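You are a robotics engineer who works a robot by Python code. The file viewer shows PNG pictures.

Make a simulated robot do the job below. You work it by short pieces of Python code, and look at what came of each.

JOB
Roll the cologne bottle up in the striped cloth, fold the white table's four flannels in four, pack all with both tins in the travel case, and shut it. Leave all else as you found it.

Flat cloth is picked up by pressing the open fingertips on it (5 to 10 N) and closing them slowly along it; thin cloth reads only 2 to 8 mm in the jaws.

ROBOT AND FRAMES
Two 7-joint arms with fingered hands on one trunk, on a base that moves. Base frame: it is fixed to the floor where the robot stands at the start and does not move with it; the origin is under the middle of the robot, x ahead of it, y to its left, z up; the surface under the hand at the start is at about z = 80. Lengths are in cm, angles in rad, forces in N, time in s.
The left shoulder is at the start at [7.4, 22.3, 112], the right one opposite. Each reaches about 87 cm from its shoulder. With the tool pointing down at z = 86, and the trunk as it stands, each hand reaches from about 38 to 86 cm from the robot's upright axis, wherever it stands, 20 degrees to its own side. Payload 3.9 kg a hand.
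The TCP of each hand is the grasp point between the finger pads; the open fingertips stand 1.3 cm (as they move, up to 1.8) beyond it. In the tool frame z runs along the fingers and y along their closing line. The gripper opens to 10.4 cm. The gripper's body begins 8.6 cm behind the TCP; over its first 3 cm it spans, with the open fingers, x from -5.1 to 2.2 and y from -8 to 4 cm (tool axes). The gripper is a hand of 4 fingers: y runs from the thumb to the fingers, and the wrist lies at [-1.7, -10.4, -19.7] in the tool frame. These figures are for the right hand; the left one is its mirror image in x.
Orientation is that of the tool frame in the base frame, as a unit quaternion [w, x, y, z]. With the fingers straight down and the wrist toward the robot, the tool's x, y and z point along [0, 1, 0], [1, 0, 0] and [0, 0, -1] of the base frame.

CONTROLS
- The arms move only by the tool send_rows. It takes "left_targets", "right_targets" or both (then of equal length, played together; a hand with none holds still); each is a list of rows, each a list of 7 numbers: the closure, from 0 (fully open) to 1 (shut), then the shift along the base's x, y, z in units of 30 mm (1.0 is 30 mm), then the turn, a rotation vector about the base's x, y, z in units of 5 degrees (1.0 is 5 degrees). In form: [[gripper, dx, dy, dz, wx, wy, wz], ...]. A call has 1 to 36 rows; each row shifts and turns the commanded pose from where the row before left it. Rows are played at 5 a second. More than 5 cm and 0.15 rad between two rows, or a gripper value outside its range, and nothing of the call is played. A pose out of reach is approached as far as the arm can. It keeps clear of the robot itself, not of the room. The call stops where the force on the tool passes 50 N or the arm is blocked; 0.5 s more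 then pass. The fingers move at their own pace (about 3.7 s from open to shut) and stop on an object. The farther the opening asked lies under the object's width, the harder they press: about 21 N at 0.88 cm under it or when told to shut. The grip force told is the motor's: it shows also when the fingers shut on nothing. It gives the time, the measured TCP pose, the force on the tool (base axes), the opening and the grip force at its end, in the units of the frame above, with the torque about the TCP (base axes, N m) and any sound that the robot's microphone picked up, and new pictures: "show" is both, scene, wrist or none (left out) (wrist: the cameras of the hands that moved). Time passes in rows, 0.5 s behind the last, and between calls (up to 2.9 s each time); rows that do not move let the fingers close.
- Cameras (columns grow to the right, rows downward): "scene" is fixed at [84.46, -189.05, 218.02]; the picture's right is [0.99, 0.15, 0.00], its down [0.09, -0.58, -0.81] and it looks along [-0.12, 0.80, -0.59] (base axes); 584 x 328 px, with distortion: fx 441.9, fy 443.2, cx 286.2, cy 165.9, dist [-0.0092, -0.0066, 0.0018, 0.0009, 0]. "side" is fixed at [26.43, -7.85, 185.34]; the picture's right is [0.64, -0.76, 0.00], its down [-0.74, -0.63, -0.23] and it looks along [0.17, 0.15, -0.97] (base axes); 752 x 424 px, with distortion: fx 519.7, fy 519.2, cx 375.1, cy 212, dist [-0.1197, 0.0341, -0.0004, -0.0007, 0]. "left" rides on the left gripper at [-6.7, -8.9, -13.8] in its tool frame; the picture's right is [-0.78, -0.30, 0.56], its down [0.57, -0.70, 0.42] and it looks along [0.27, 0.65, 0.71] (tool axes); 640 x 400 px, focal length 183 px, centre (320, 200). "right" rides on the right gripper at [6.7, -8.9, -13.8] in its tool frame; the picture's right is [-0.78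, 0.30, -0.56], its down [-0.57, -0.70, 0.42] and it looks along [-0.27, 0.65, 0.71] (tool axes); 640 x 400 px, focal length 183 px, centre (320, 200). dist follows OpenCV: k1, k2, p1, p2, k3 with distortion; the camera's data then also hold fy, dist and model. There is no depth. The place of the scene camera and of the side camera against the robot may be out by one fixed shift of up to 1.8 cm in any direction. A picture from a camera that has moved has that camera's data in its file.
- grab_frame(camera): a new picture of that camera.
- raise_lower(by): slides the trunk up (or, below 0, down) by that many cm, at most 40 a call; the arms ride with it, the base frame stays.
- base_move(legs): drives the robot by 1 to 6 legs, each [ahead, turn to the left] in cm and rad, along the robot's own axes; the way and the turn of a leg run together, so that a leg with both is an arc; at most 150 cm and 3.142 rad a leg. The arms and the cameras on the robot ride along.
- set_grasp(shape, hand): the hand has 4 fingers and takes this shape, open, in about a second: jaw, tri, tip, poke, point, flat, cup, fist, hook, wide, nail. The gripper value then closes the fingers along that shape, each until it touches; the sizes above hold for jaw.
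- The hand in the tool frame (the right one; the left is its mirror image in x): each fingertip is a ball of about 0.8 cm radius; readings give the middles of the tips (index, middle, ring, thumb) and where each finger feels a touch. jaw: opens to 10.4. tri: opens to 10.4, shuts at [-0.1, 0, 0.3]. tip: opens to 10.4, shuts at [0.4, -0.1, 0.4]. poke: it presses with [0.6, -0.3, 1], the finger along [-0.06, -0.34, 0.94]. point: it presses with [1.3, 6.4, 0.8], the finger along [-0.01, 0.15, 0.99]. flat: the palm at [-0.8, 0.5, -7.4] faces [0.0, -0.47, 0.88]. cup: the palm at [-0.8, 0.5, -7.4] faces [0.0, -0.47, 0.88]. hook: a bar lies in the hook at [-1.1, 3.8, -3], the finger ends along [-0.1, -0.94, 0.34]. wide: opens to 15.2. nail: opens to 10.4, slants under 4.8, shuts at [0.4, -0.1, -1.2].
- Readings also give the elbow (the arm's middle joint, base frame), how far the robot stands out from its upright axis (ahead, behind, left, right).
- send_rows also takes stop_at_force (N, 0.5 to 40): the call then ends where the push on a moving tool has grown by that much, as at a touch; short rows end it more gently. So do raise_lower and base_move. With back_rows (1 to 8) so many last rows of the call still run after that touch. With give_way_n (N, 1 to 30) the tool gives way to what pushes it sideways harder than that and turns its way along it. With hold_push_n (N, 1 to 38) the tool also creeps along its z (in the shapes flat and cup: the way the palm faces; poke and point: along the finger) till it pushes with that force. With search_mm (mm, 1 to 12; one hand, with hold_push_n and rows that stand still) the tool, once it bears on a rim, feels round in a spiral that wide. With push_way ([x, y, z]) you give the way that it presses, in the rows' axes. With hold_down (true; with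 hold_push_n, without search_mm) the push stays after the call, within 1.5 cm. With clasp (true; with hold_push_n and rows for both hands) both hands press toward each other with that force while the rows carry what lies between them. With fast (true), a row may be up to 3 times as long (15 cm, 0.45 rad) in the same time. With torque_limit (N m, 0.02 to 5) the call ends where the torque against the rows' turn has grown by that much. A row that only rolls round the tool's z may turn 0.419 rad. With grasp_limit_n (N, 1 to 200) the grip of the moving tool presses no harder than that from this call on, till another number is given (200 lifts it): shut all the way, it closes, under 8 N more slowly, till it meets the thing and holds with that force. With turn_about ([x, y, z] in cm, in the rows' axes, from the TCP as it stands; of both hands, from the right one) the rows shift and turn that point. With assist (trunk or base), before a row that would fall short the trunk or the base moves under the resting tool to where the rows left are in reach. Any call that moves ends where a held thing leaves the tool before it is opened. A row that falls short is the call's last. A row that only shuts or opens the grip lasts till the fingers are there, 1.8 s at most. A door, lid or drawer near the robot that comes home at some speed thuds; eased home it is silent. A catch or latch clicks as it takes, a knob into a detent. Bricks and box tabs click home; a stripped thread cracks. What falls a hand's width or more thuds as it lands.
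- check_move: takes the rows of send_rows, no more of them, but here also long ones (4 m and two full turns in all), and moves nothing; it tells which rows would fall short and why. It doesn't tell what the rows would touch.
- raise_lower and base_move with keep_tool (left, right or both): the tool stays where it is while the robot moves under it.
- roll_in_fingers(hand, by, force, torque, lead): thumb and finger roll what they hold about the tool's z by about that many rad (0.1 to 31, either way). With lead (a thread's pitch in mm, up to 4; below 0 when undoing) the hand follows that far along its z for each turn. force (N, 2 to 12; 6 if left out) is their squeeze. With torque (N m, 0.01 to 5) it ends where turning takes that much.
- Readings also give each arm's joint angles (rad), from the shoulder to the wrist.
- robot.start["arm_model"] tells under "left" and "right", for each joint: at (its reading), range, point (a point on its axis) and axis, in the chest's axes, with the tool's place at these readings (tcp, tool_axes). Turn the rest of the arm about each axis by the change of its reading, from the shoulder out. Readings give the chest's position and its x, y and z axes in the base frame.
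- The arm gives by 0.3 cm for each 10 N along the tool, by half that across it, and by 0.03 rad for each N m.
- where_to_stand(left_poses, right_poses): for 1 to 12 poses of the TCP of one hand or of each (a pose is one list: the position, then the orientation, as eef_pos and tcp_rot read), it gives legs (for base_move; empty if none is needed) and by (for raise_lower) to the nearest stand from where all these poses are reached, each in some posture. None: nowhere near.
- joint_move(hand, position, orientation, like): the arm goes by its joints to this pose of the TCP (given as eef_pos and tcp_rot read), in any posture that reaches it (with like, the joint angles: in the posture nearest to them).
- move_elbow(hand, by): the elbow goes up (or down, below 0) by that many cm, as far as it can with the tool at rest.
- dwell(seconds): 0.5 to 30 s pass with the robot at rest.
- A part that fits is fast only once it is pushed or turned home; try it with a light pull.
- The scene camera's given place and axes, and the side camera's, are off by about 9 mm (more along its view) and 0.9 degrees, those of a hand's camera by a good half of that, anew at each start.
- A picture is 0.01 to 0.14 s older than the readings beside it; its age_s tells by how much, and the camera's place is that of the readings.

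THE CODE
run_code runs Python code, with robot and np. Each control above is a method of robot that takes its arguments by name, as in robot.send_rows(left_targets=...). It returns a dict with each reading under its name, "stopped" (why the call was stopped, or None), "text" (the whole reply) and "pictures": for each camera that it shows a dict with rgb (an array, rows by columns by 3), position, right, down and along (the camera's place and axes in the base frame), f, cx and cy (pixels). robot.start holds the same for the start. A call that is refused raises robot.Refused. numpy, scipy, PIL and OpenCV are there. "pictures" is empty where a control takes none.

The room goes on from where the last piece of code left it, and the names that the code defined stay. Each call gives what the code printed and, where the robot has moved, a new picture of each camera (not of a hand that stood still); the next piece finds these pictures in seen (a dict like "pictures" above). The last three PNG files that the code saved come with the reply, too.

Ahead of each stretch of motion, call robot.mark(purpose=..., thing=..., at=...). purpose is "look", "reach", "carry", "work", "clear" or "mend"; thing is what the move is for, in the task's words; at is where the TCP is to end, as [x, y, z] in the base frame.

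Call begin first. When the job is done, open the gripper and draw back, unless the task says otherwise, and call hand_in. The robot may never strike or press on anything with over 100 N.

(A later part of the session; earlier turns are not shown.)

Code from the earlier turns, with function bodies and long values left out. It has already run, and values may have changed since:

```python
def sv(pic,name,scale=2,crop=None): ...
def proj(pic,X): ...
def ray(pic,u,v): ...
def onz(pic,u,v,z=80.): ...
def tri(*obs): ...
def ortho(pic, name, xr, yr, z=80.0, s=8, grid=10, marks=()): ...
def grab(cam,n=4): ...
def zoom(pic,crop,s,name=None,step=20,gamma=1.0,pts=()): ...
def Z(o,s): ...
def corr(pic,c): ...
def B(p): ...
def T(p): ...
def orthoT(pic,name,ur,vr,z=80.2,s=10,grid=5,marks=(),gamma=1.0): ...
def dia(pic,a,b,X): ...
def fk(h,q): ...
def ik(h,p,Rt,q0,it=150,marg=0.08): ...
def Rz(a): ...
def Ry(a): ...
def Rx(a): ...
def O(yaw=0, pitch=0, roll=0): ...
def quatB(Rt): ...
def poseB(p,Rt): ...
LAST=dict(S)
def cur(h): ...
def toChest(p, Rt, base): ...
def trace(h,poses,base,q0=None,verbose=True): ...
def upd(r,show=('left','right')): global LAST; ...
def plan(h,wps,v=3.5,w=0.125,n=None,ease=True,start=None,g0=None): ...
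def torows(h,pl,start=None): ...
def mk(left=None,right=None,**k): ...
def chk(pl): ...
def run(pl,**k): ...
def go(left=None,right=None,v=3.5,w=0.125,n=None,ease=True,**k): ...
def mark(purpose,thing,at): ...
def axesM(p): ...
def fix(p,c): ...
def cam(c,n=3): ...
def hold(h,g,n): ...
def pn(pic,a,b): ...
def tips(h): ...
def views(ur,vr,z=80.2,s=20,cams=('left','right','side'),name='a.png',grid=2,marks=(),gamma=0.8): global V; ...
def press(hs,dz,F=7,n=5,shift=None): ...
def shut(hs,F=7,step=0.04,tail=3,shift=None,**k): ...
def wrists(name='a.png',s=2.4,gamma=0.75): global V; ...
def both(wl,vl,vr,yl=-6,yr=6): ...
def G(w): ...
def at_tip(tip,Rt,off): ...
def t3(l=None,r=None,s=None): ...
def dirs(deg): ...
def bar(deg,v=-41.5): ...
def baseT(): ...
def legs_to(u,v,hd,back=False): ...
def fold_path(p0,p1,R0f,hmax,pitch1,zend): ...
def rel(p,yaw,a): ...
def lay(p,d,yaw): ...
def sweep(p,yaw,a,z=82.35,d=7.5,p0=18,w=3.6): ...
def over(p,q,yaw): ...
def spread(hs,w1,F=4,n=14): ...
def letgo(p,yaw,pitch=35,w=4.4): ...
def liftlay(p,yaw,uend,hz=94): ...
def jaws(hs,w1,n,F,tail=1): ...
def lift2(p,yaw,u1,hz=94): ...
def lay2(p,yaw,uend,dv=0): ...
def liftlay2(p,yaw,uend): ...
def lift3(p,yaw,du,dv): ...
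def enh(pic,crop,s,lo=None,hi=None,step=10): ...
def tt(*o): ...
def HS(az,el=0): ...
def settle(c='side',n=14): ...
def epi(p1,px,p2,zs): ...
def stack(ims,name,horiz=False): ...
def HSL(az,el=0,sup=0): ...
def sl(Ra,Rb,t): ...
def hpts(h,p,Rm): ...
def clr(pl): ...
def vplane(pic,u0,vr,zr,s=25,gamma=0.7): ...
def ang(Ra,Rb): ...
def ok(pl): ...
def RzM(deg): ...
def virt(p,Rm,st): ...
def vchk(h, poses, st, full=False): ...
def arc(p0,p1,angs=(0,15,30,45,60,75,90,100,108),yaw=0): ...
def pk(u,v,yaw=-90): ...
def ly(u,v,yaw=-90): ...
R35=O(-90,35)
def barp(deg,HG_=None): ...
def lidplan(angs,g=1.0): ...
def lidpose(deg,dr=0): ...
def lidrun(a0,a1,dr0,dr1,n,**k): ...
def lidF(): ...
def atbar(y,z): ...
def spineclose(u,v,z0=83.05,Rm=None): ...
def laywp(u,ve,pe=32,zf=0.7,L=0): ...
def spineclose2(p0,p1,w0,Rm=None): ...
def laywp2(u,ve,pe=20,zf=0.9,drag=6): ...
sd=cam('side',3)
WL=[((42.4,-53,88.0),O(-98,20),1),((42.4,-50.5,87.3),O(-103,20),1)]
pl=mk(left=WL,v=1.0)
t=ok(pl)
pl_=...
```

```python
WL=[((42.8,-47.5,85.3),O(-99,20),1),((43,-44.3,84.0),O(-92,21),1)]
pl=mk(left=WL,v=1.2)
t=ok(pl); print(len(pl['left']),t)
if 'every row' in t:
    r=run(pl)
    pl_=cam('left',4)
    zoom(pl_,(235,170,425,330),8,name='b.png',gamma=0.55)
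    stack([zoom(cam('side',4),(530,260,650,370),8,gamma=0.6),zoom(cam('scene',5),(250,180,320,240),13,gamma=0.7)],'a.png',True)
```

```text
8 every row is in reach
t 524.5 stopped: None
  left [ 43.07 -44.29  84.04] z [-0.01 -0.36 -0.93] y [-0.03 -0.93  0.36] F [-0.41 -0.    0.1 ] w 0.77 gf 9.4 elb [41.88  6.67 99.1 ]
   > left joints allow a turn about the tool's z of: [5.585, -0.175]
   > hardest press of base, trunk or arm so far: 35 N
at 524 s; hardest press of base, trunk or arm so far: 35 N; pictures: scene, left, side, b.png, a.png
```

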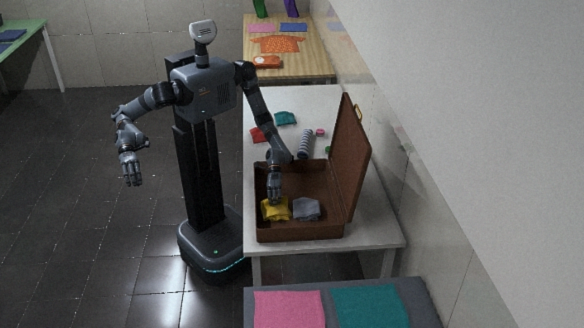

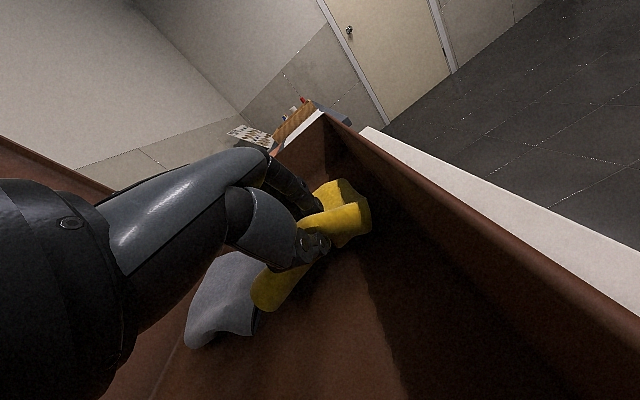

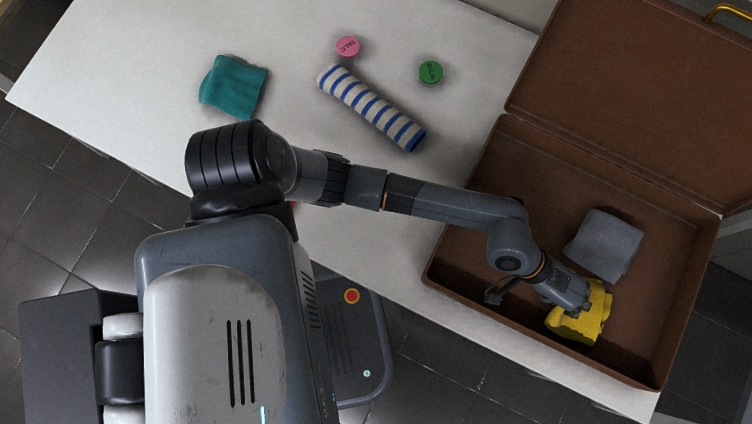

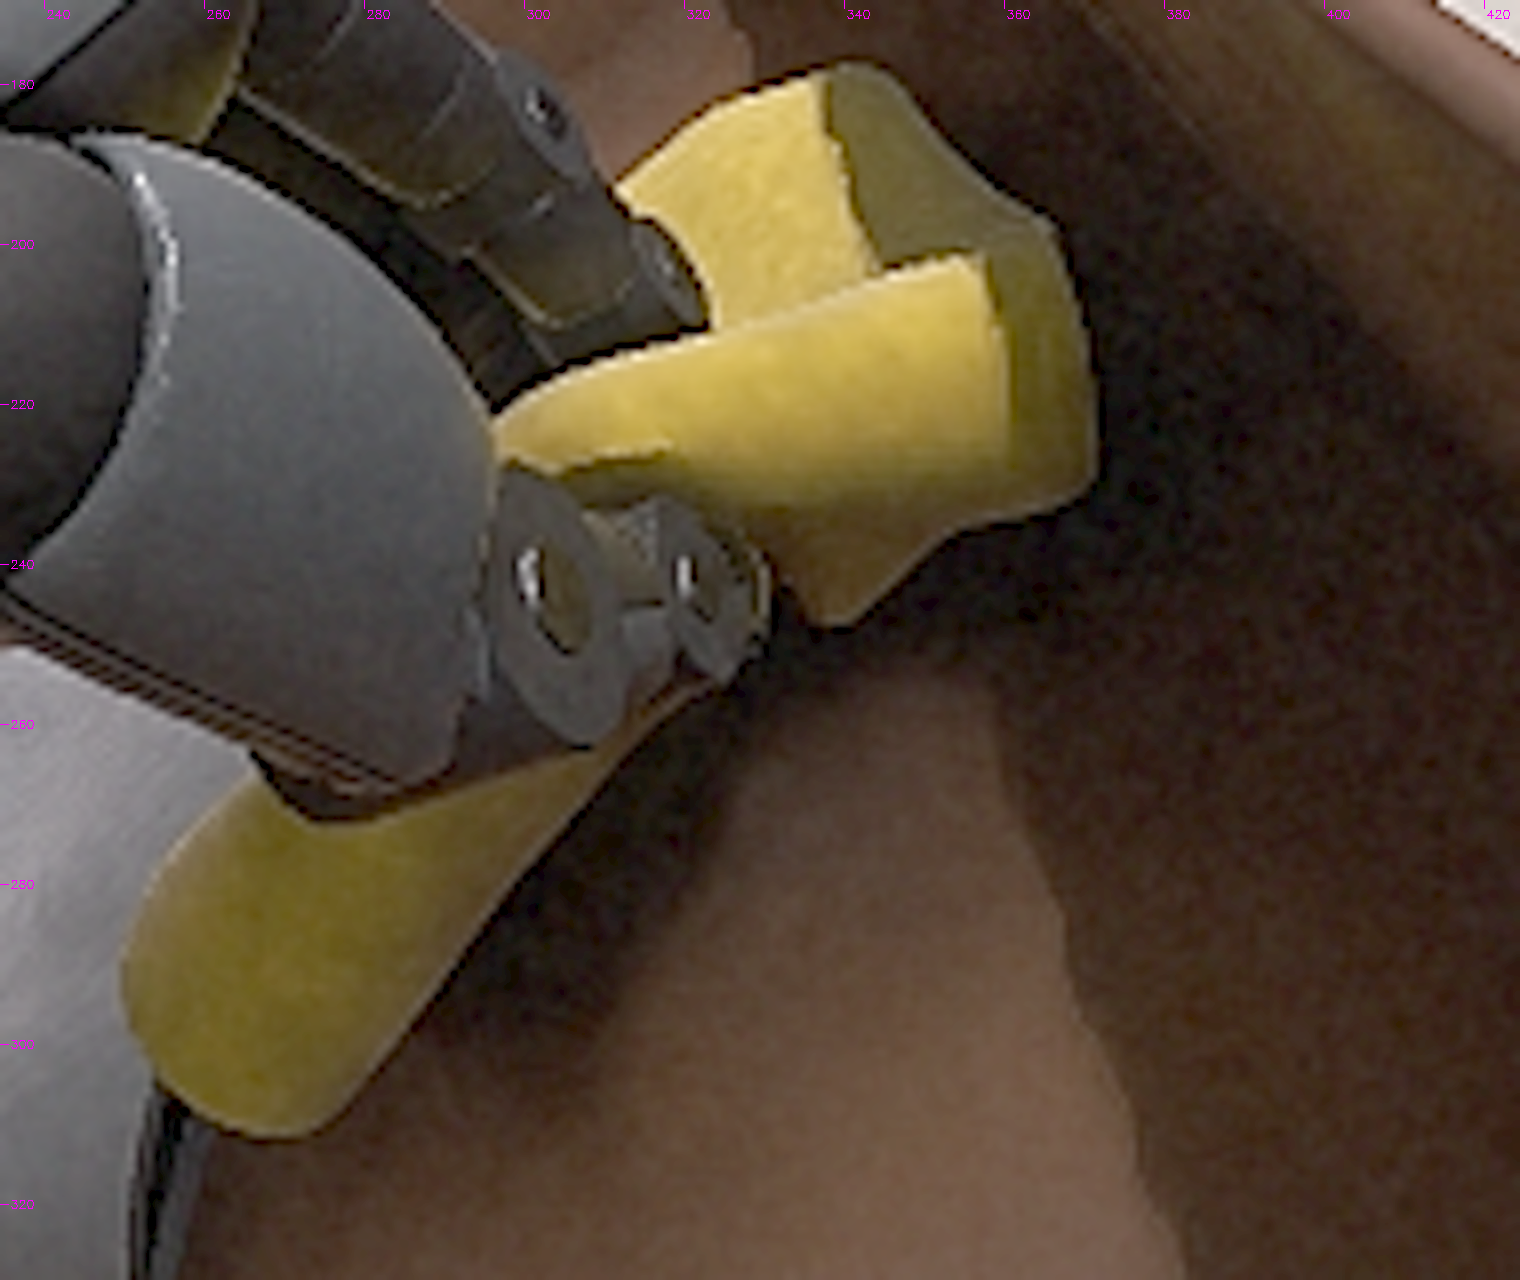

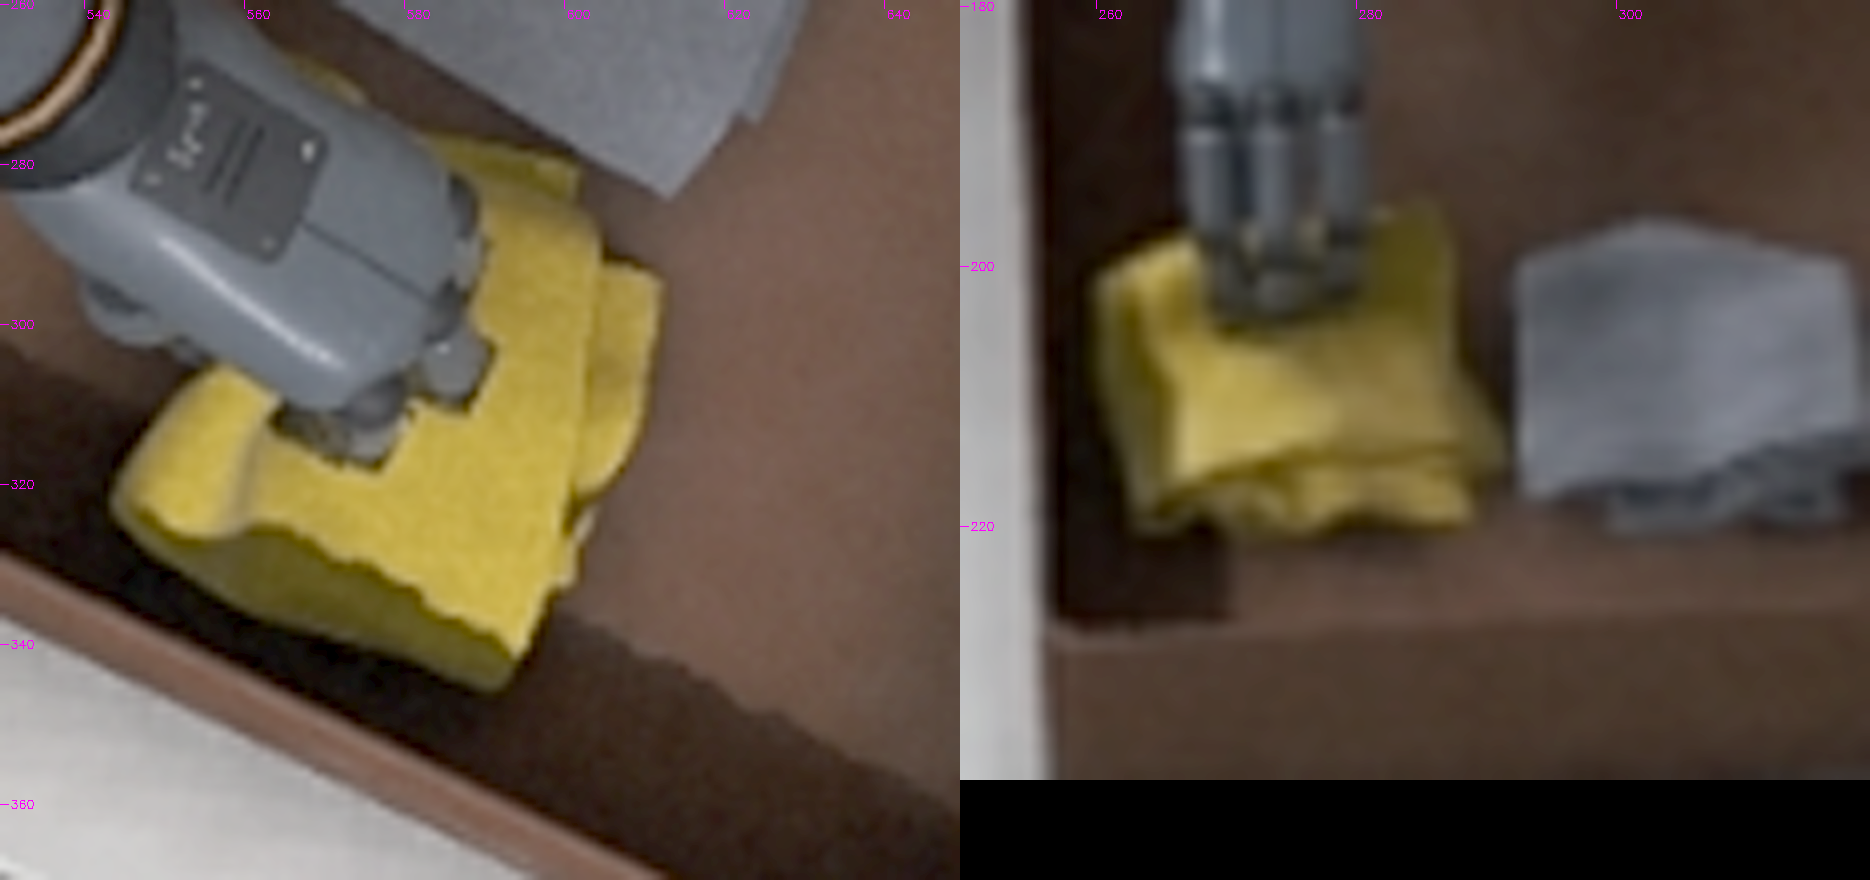

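```python
def caserelease(u,v,z=84.0,pt=21,yaw=-90,tail=()):
    seq=[((u,v,z),G(1.6)),((u,v,z),G(2.3)),((u,v+0.1,z),G(2.9)),((u,v+0.2,z-0.1),G(3.5)),((u,v+0.6,z-0.2),G(4.0)),((u,v+1.5,z-0.2),G(4.4)),((u,v+2.7,z),G(4.4)),((u,v+3.6,z+1.2),G(4.4)),((u,v+4,z+3.4),G(4.4)),((u,v+4.2,z+6.2),G(4.4)),((u,v+4.6,z+9.2),G(4.4)),((u,v+5.4,z+12),G(4.4)),((u,v+6.5,z+14),G(4.4)),((u,v+7.2,z+15),G(4.4))]
    return {'left':[(np.array(p_),O(yaw,pt),g_) for p_,g_ in seq]}
pl=caserelease(43.05,-44.3,yaw=-92)
t=ok(pl); print(t)
mark('clear','yellow flannel',pl['left'][-1][0])
r=run(pl,grasp_limit_n=200)
views((34,70),(-62,-34),z=81.6,s=22,name='a.png',cams=('left','side'))
zoom(cam('scene',5),(250,180,330,240),16,gamma=0.7,name='b.png')
```

```text
every row is in reach
t 528.2 stopped: None
  left [ 42.93 -37.03  99.  ] z [-0.01 -0.36 -0.93] y [-0.03 -0.93  0.36] F [ 0.38  0.32 -0.1 ] w 4.26 gf 0.2 elb [41.35 10.48 98.69]
   > left joints allow a turn about the tool's z of: [6.283, -0.175]
   > hardest press of base, trunk or arm so far: 35 N
at 528 s; hardest press of base, trunk or arm so far: 35 N; pictures: scene, left, side, a.png, b.png
```

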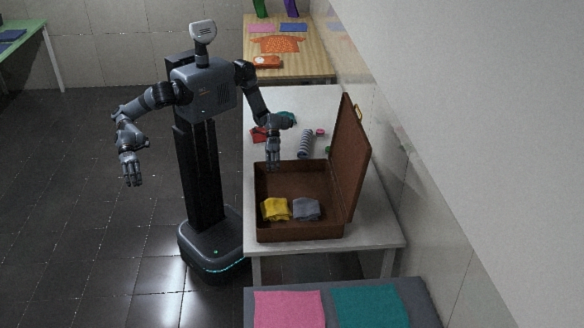

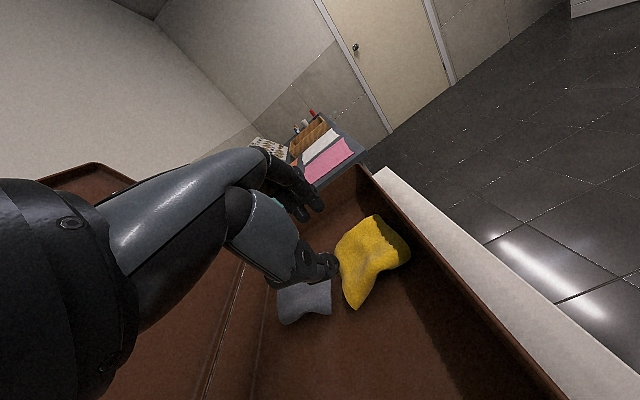

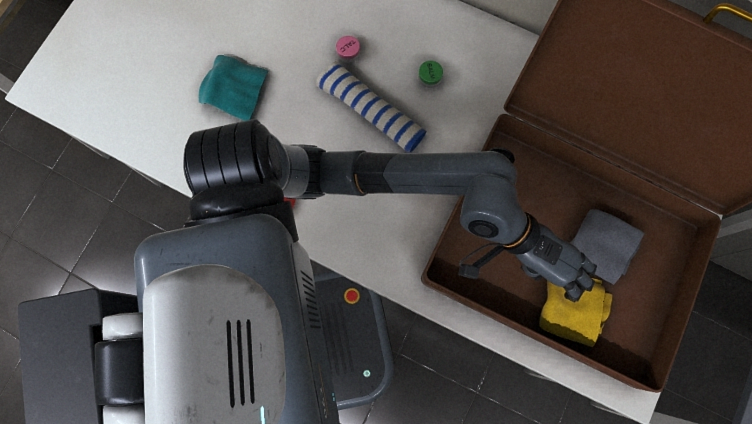

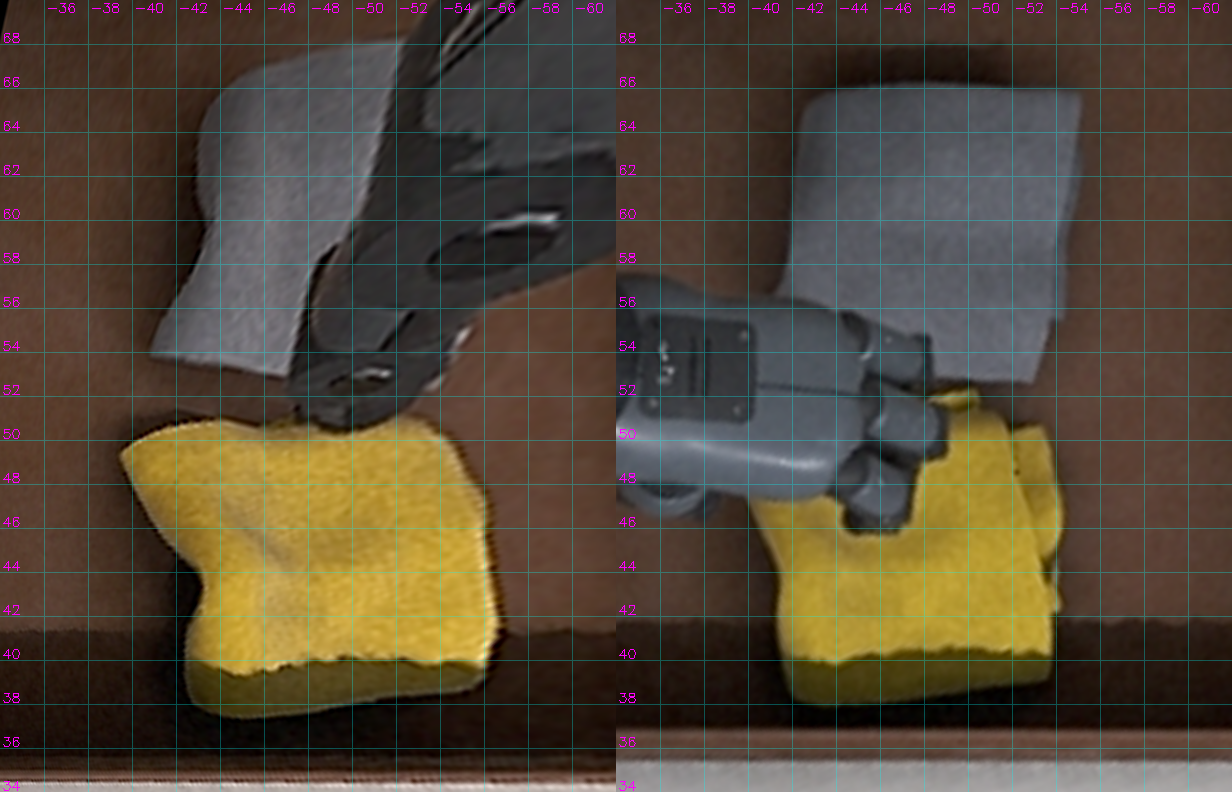

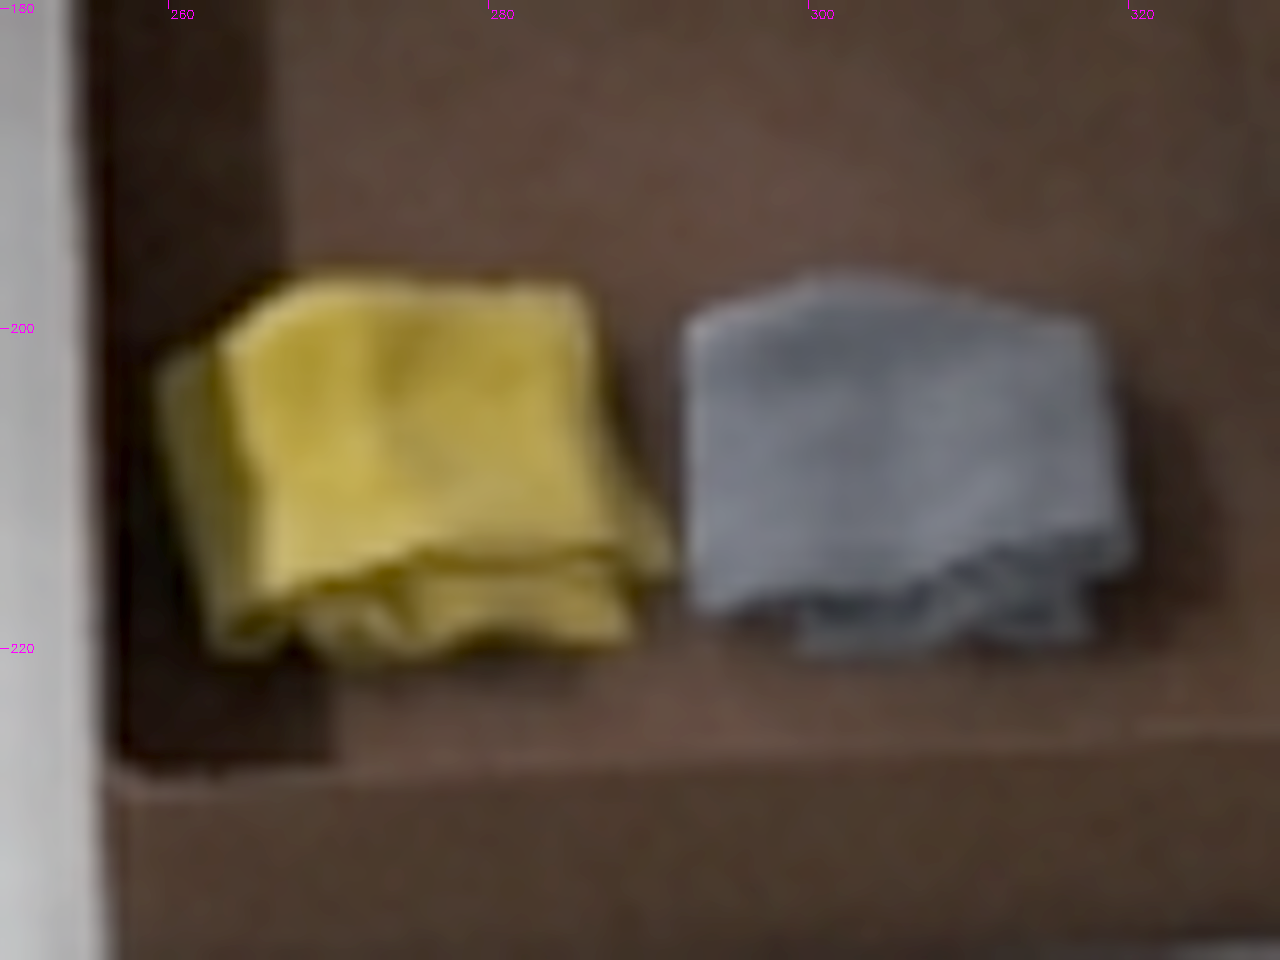

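```python
mark('reach','teal flannel',(56,50,85))
upd(robot.base_move(legs=[[-11,0],[0,float(np.radians(38))]]))
print(baseT())
views((28,68),(8,56),z=81.8,s=16,name='a.png',cams=('side',))
WL=[((55,20,99),O(-66,22),G(4.8)),((56,42,95),O(-84,30),G(5.2)),((55.8,50,89),R35,G(5.2)),((55.6,49.3,85.6),R35,G(5.2))]
pl=mk(left=WL,v=4.0)
t=ok(pl); print(len(pl['left']),t)
x=trace('left',[(w[0],w[1]) for w in WL]+[((55.6,42,83.3),R35)],baseT())
```

```text
t 531.4 stopped: None
  left [53.7   0.14 98.95] z [ 0.21 -0.29 -0.93] y [ 0.55 -0.75  0.36] F [0.14 0.17 0.4 ] w 4.26 gf 0.0 elb [23.11 36.55 98.7 ]
  right [ 24.95 -50.11 110.15] z [ 0.5  -0.36 -0.79] y [ 0.64 -0.46  0.62] F [-0.22 -0.05  0.2 ] w 3.87 gf 0.1 elb [-20.08 -19.05 112.21]
   > hardest press of base, trunk or arm so far: 35 N
(3.684712457556668, 11.324371686991146, -13.875544050082649, 126.43)
17 every row is in reach
left [55 20 99] e0.000 [-0.13  1.16 -0.16  1.93 -1.25  0.67  2.14] elb [ 22.22  56.84 114.17] wr [ 49.59  36.25 113.31]
left [56 42 95] e0.000 [-0.12  1.1  -0.04  1.19 -0.78  1.47  1.27] elb [ 22.18  56.22 112.93] wr [ 55.69  60.94 106.8 ]
left [55.8 50.  89. ] e0.001 [ 0.35  1.11 -0.89  0.44 -0.32  1.85  0.78] elb [ 31.17  52.49 113.46] wr [57.46 69.82 99.13]
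left [55.6 49.3 85.6] e0.001 [ 0.49  1.02 -1.53  0.27  0.16  1.88  0.65] elb [ 32.93  49.94 111.72] wr [57.25 69.11 95.73]
left [55.6 42.  83.3] e0.000 [ 0.19  0.81 -0.1   0.58 -1.06  1.76  0.93] elb [ 28.57  49.19 107.3 ] wr [57.28 61.83 93.41]
at 531 s; hardest press of base, trunk or arm so far: 35 N; pictures: scene, right, left, side, a.png
```

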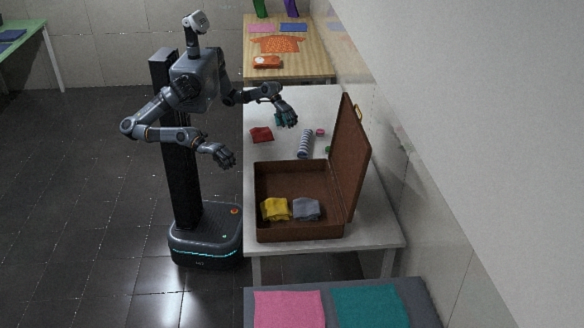

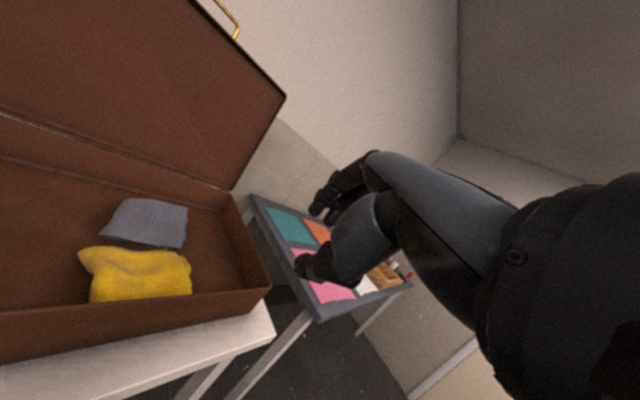

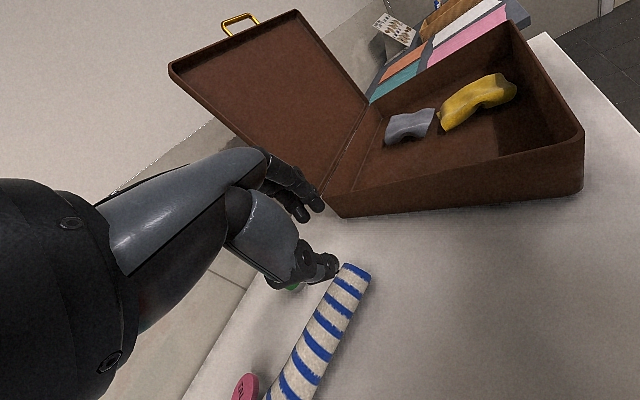

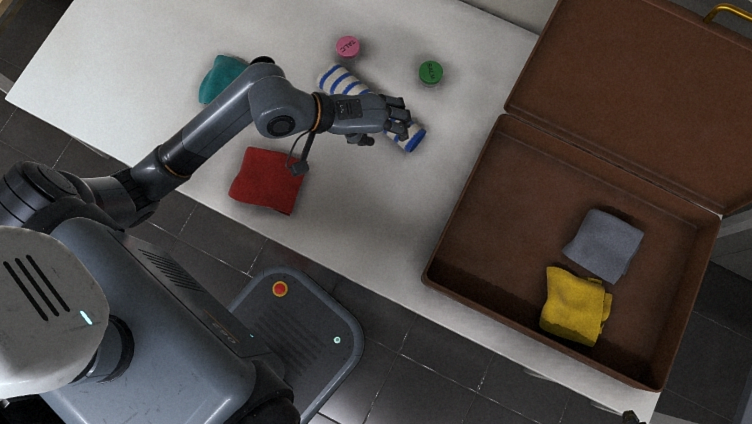

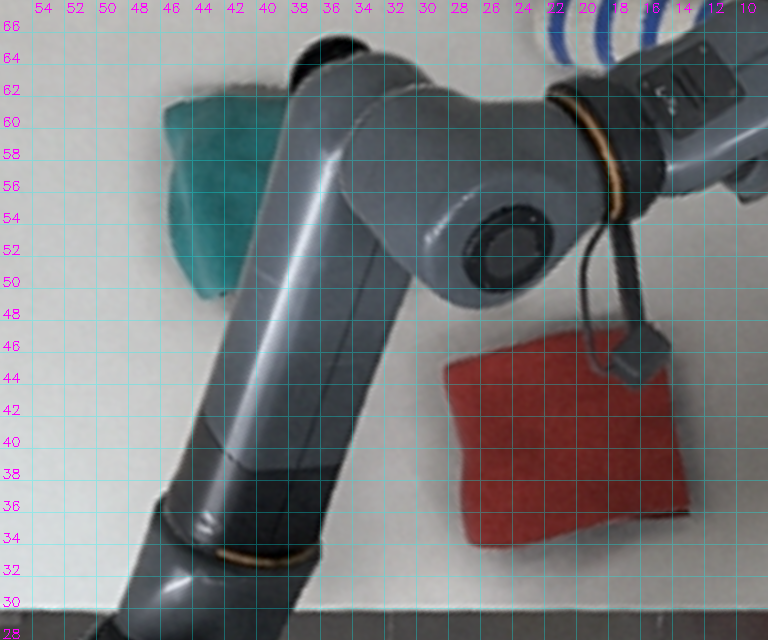

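```python
WL=[((55,20,99),O(-66,22),G(4.8)),((55.5,40,95),O(-84,30),G(5.2)),((55.2,46.5,90),R35,G(5.2)),((55,47,86.3),R35,G(5.2))]
pl=mk(left=WL,v=3.8)
t=ok(pl); print(len(pl['left']),t)
if 'every row' in t:
    r=run(pl)
    pl_=cam('left',5)
    P=[(u_,44.5,z_) for u_ in (51,53,55,57,59) for z_ in (80,81,82,83)]
    zoom(pl_,(260,170,420,320),7,name='b.png',gamma=0.6,pts=[tuple(proj(pl_,B(np.array(x,float)))) for x in P])
```

```text
17 every row is in reach
t 535.1 stopped: None
  left [54.98 46.96 86.28] z [-0.   -0.57 -0.82] y [-0.   -0.82  0.57] F [-0.13  0.34  0.4 ] w 5.06 gf 0.1 elb [ 29.44  49.74 108.3 ]
   > left joints allow a turn about the tool's z of: [0.175, -1.745]
   > hardest press of base, trunk or arm so far: 35 N
at 535 s; hardest press of base, trunk or arm so far: 35 N; pictures: scene, left, side, b.png
```

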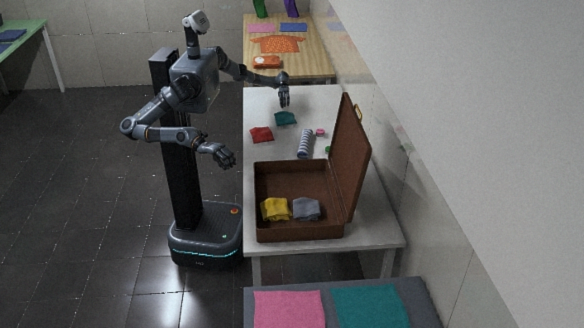

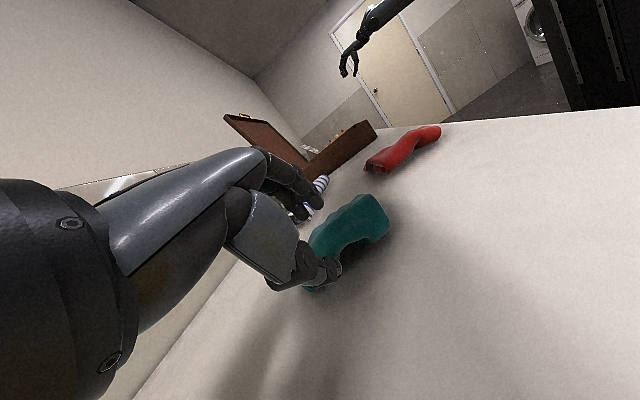

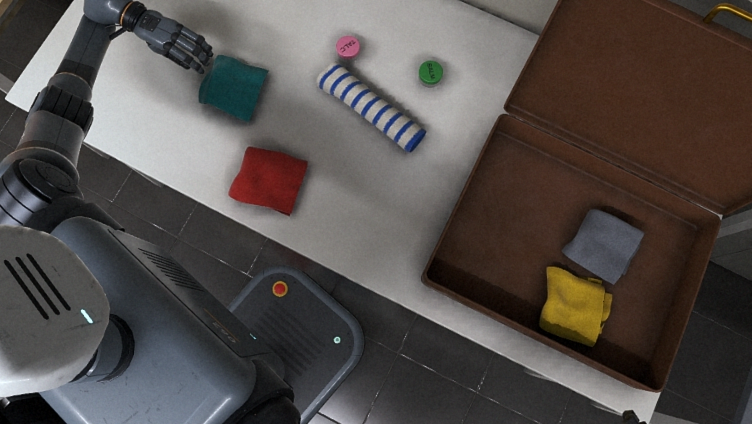

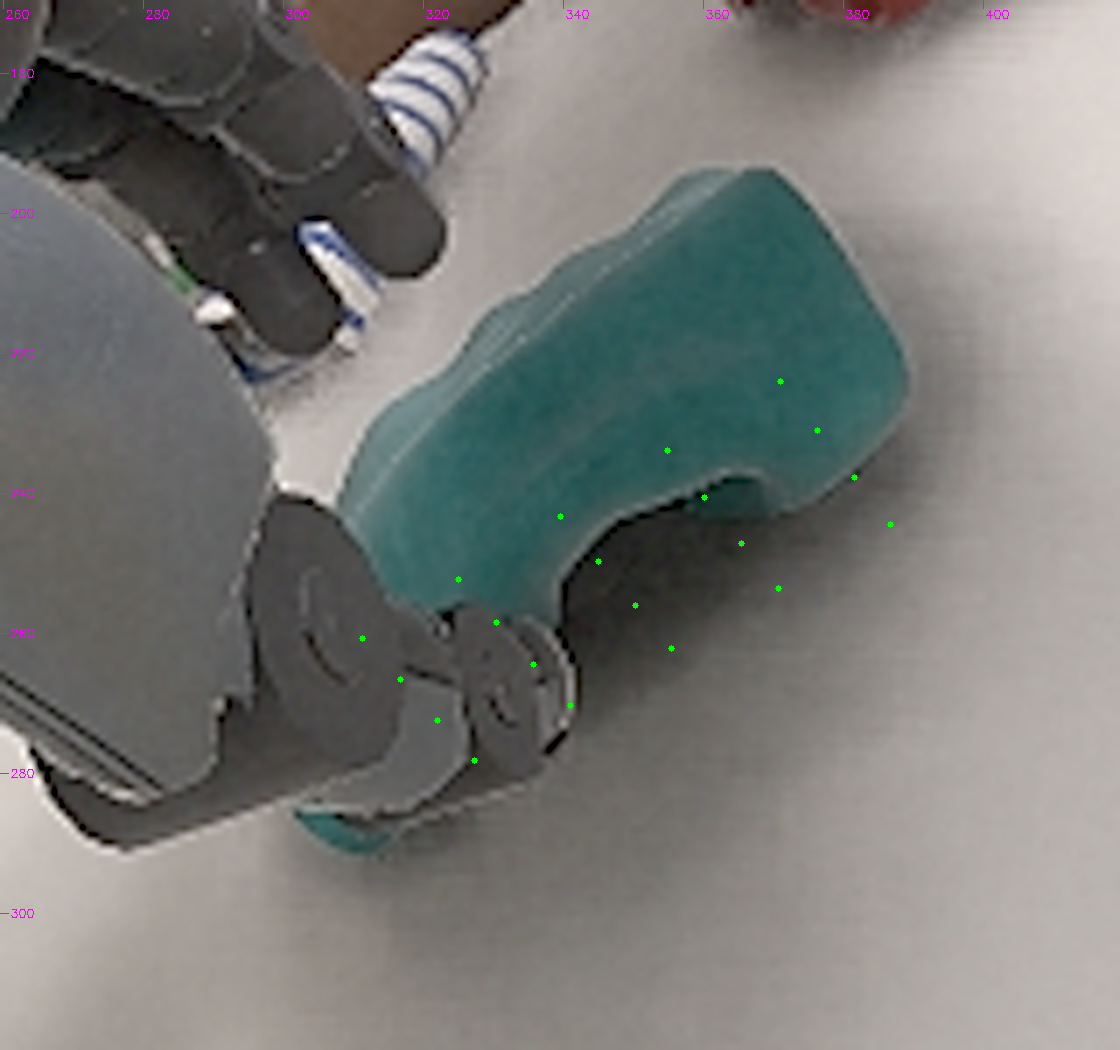

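```python
ut=55.0
WL=[((ut,44.9,86.2),R35,G(6.0)),((ut,44.0,84.4),R35,G(6.0)),((ut,43.2,83.7),R35,G(6.0)),((ut,41.4,83.6),R35,G(6.0))]
pl=mk(left=WL,v=1.2)
t=ok(pl); print(len(pl['left']),t)
if 'every row' in t:
    mark('reach','teal flannel',WL[-1][0])
    r=run(pl)
    zoom(cam('left',3),(250,160,410,310),7,name='b.png',gamma=0.6)
    views((44,68),(26,56),z=81.8,s=16,name='a.png',cams=('side',))
```

```text
8 every row is in reach
t 537.0 stopped: None
  left [55.05 41.42 83.62] z [-0.   -0.57 -0.82] y [-0.   -0.82  0.57] F [-0.03  0.32  0.  ] w 5.92 gf 0.1 elb [ 27.3   48.19 105.59]
   > left joints allow a turn about the tool's z of: [4.014, -1.571]
   > hardest press of base, trunk or arm so far: 35 N
at 537 s; hardest press of base, trunk or arm so far: 35 N; pictures: scene, left, side, b.png, a.png
```

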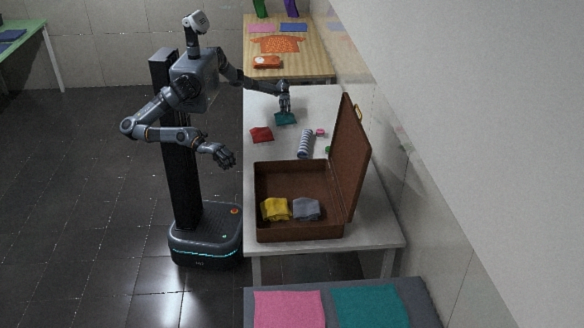

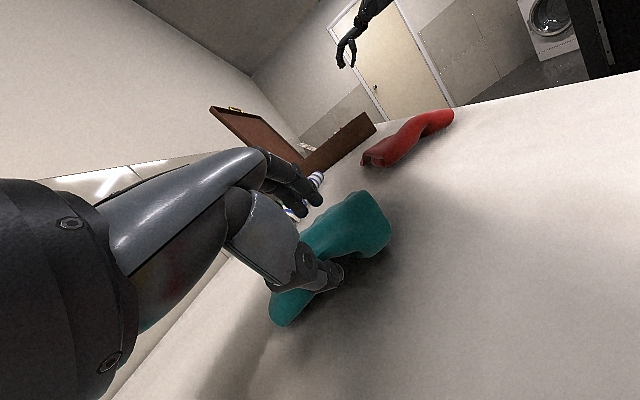

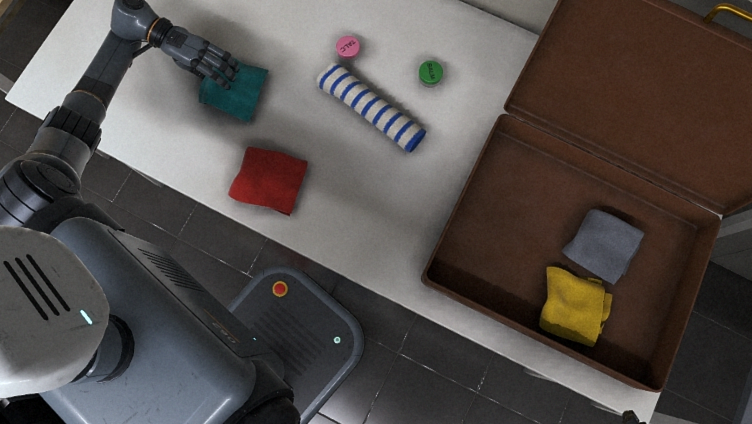

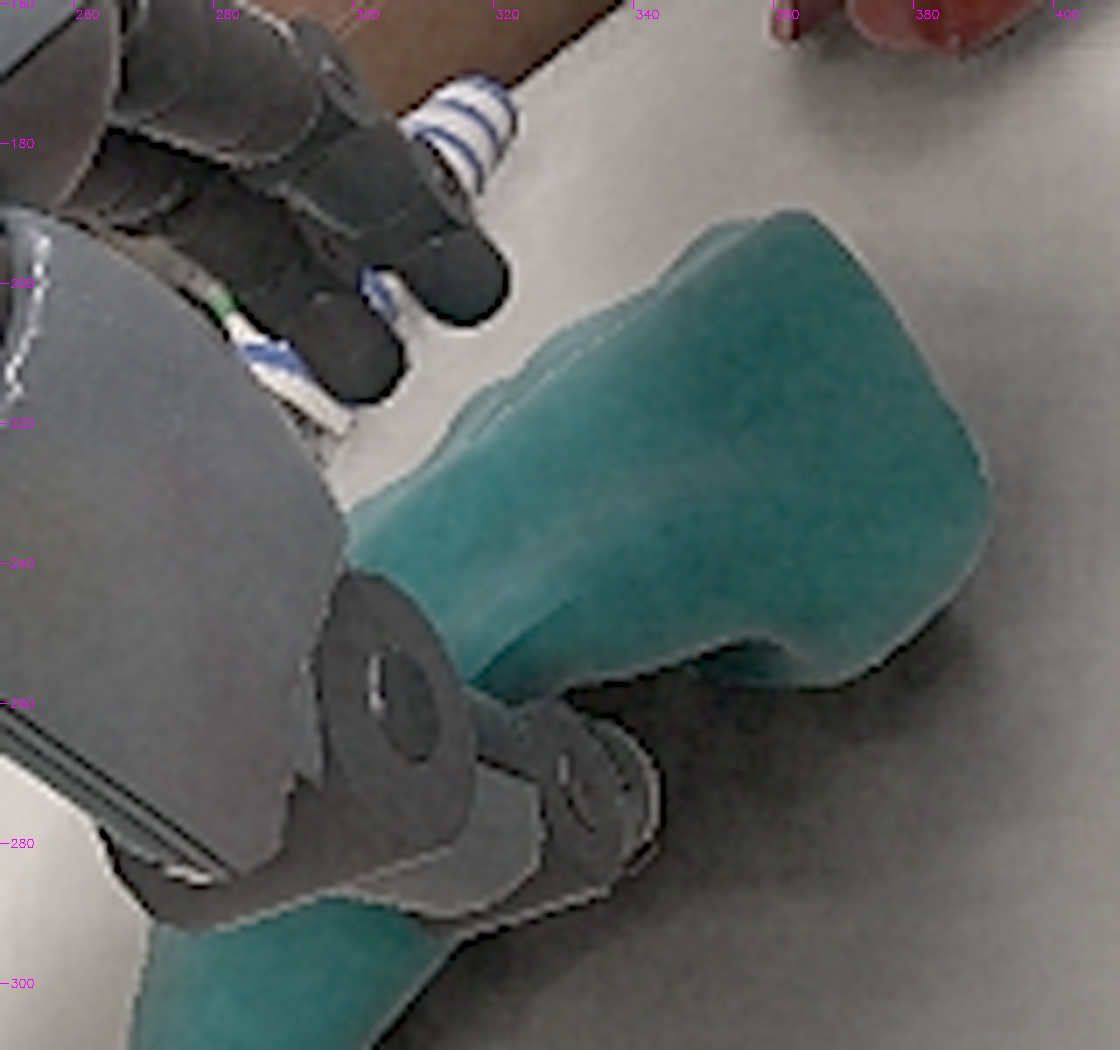

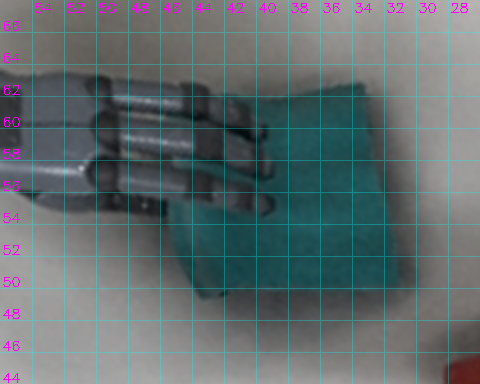

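```python
pL,_=cur('left')
mark('reach','teal flannel',(55,41.3,83.0))
r=spineclose2(pL,(55,41.3,83.0),5.95)
print(LAST['left_fingertips'])
zoom(cam('left',3),(250,160,410,310),7,name='b.png',gamma=0.6)
```

```text
t 540.6 stopped: None
  left [55.05 41.26 83.04] z [-0.   -0.58 -0.82] y [ 0.   -0.82  0.58] F [-0.22  0.36  0.8 ] w 1.34 gf 20.5 elb [ 27.77  47.99 105.7 ]
   > left_mean force: [-0.24, 0.42, 0.73]
   > right_mean force: [-0.22, -0.43, 0.06]
   > left joints allow a turn about the tool's z of: [4.014, -1.571]
   > hardest press of base, trunk or arm so far: 35 N
[[-0.84, 1.47, 0.46], [1.07, 1.45, 0.47], [3.02, 1.07, 0.06], [-0.13, -0.96, 0.12]]
at 541 s; hardest press of base, trunk or arm so far: 35 N; pictures: scene, left, side, b.png
```

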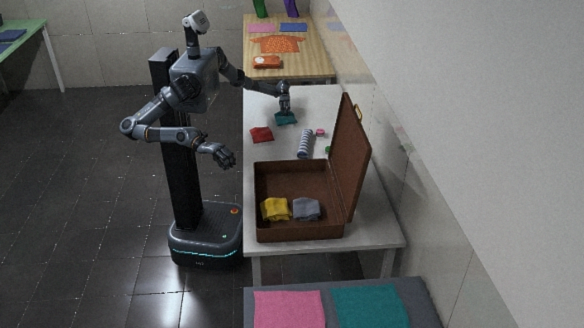

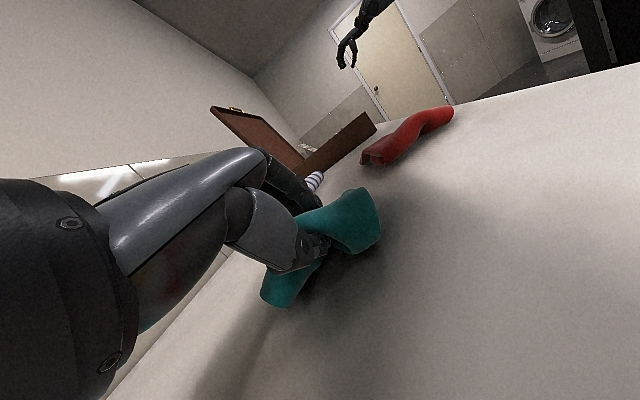

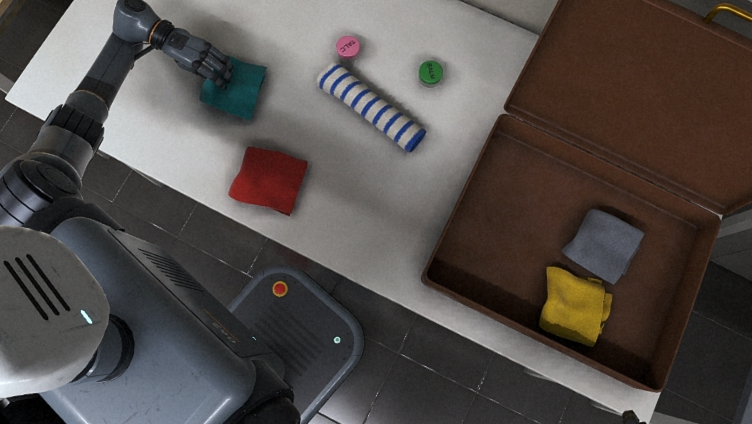

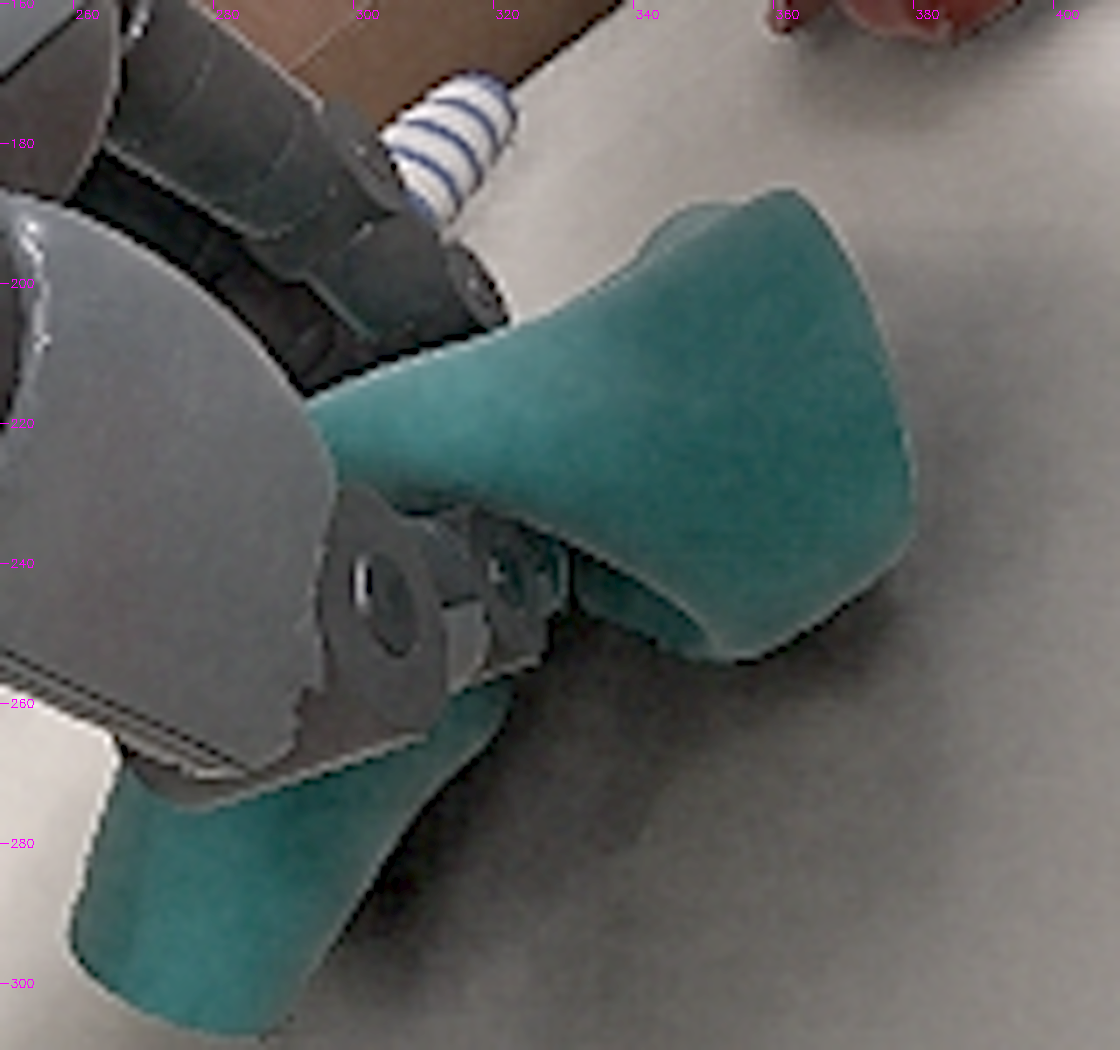

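```python
def arcto(d,deg):
    b=baseT(); th=np.radians(deg); h=np.radians(b[2])+th/2; ch=d*np.sinc(th/2/np.pi)
    return (b[0]+ch*np.cos(h),b[1]+ch*np.sin(h),b[2]+deg,b[3])
f=lambda t:'OK' if 'every' in t else t[28:100]
def ly1(u): return [((u,-47,100),O(-90,18)),((u,-47,94),O(-90,18)),((u,-37,88.5),O(-90,18)),((u,-29,84.2),O(-90,18)),((u,-26,98),O(-90,18))]
for d,deg in [(4,-38),(8,-38),(8,-28),(12,-28),(12,-20),(6,-32)]:
    st=arcto(d,deg)
    print(d,deg,np.round(st,1),f(vchk('left',[((56,0,103),O(-80,18))]+ly1(58)+[((48,5,100),O(-90,22))]+pk(39,24)+[((43,-10,103),O(-90,18))]+ly1(43),st)))
```

```text
4 -38 [  7.    9.2 -51.9 126.4] row 10, 11, 12, 13, 14, 15, 16 (row 10: the arm would meet the robot's b
8 -38 [ 10.3   7.1 -51.9 126.4] row 8, 9, 10, 11, 12, 13, 14, 15 (row 8: the arm would meet the robot's 
8 -28 [ 10.8   7.6 -41.9 126.4] row 10, 11, 12, 13, 14, 15, 16 (row 10: the arm would meet the robot's b
12 -28 [ 14.3   5.8 -41.9 126.4] row 8, 9, 10, 11, 12, 13, 14, 15, 16 (row 8: the arm would meet the robo
12 -20 [ 14.7   6.5 -33.9 126.4] row 10, 11, 12, 13, 14, 15, 16 (row 10: the arm would meet the robot's b
6 -32 [  8.9   8.4 -45.9 126.4] row 10, 11, 12, 13, 14, 15, 16 (row 10: the arm would meet the robot's b
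at 541 s; hardest press of base, trunk or arm so far: 35 N; pictures: scene, side
```

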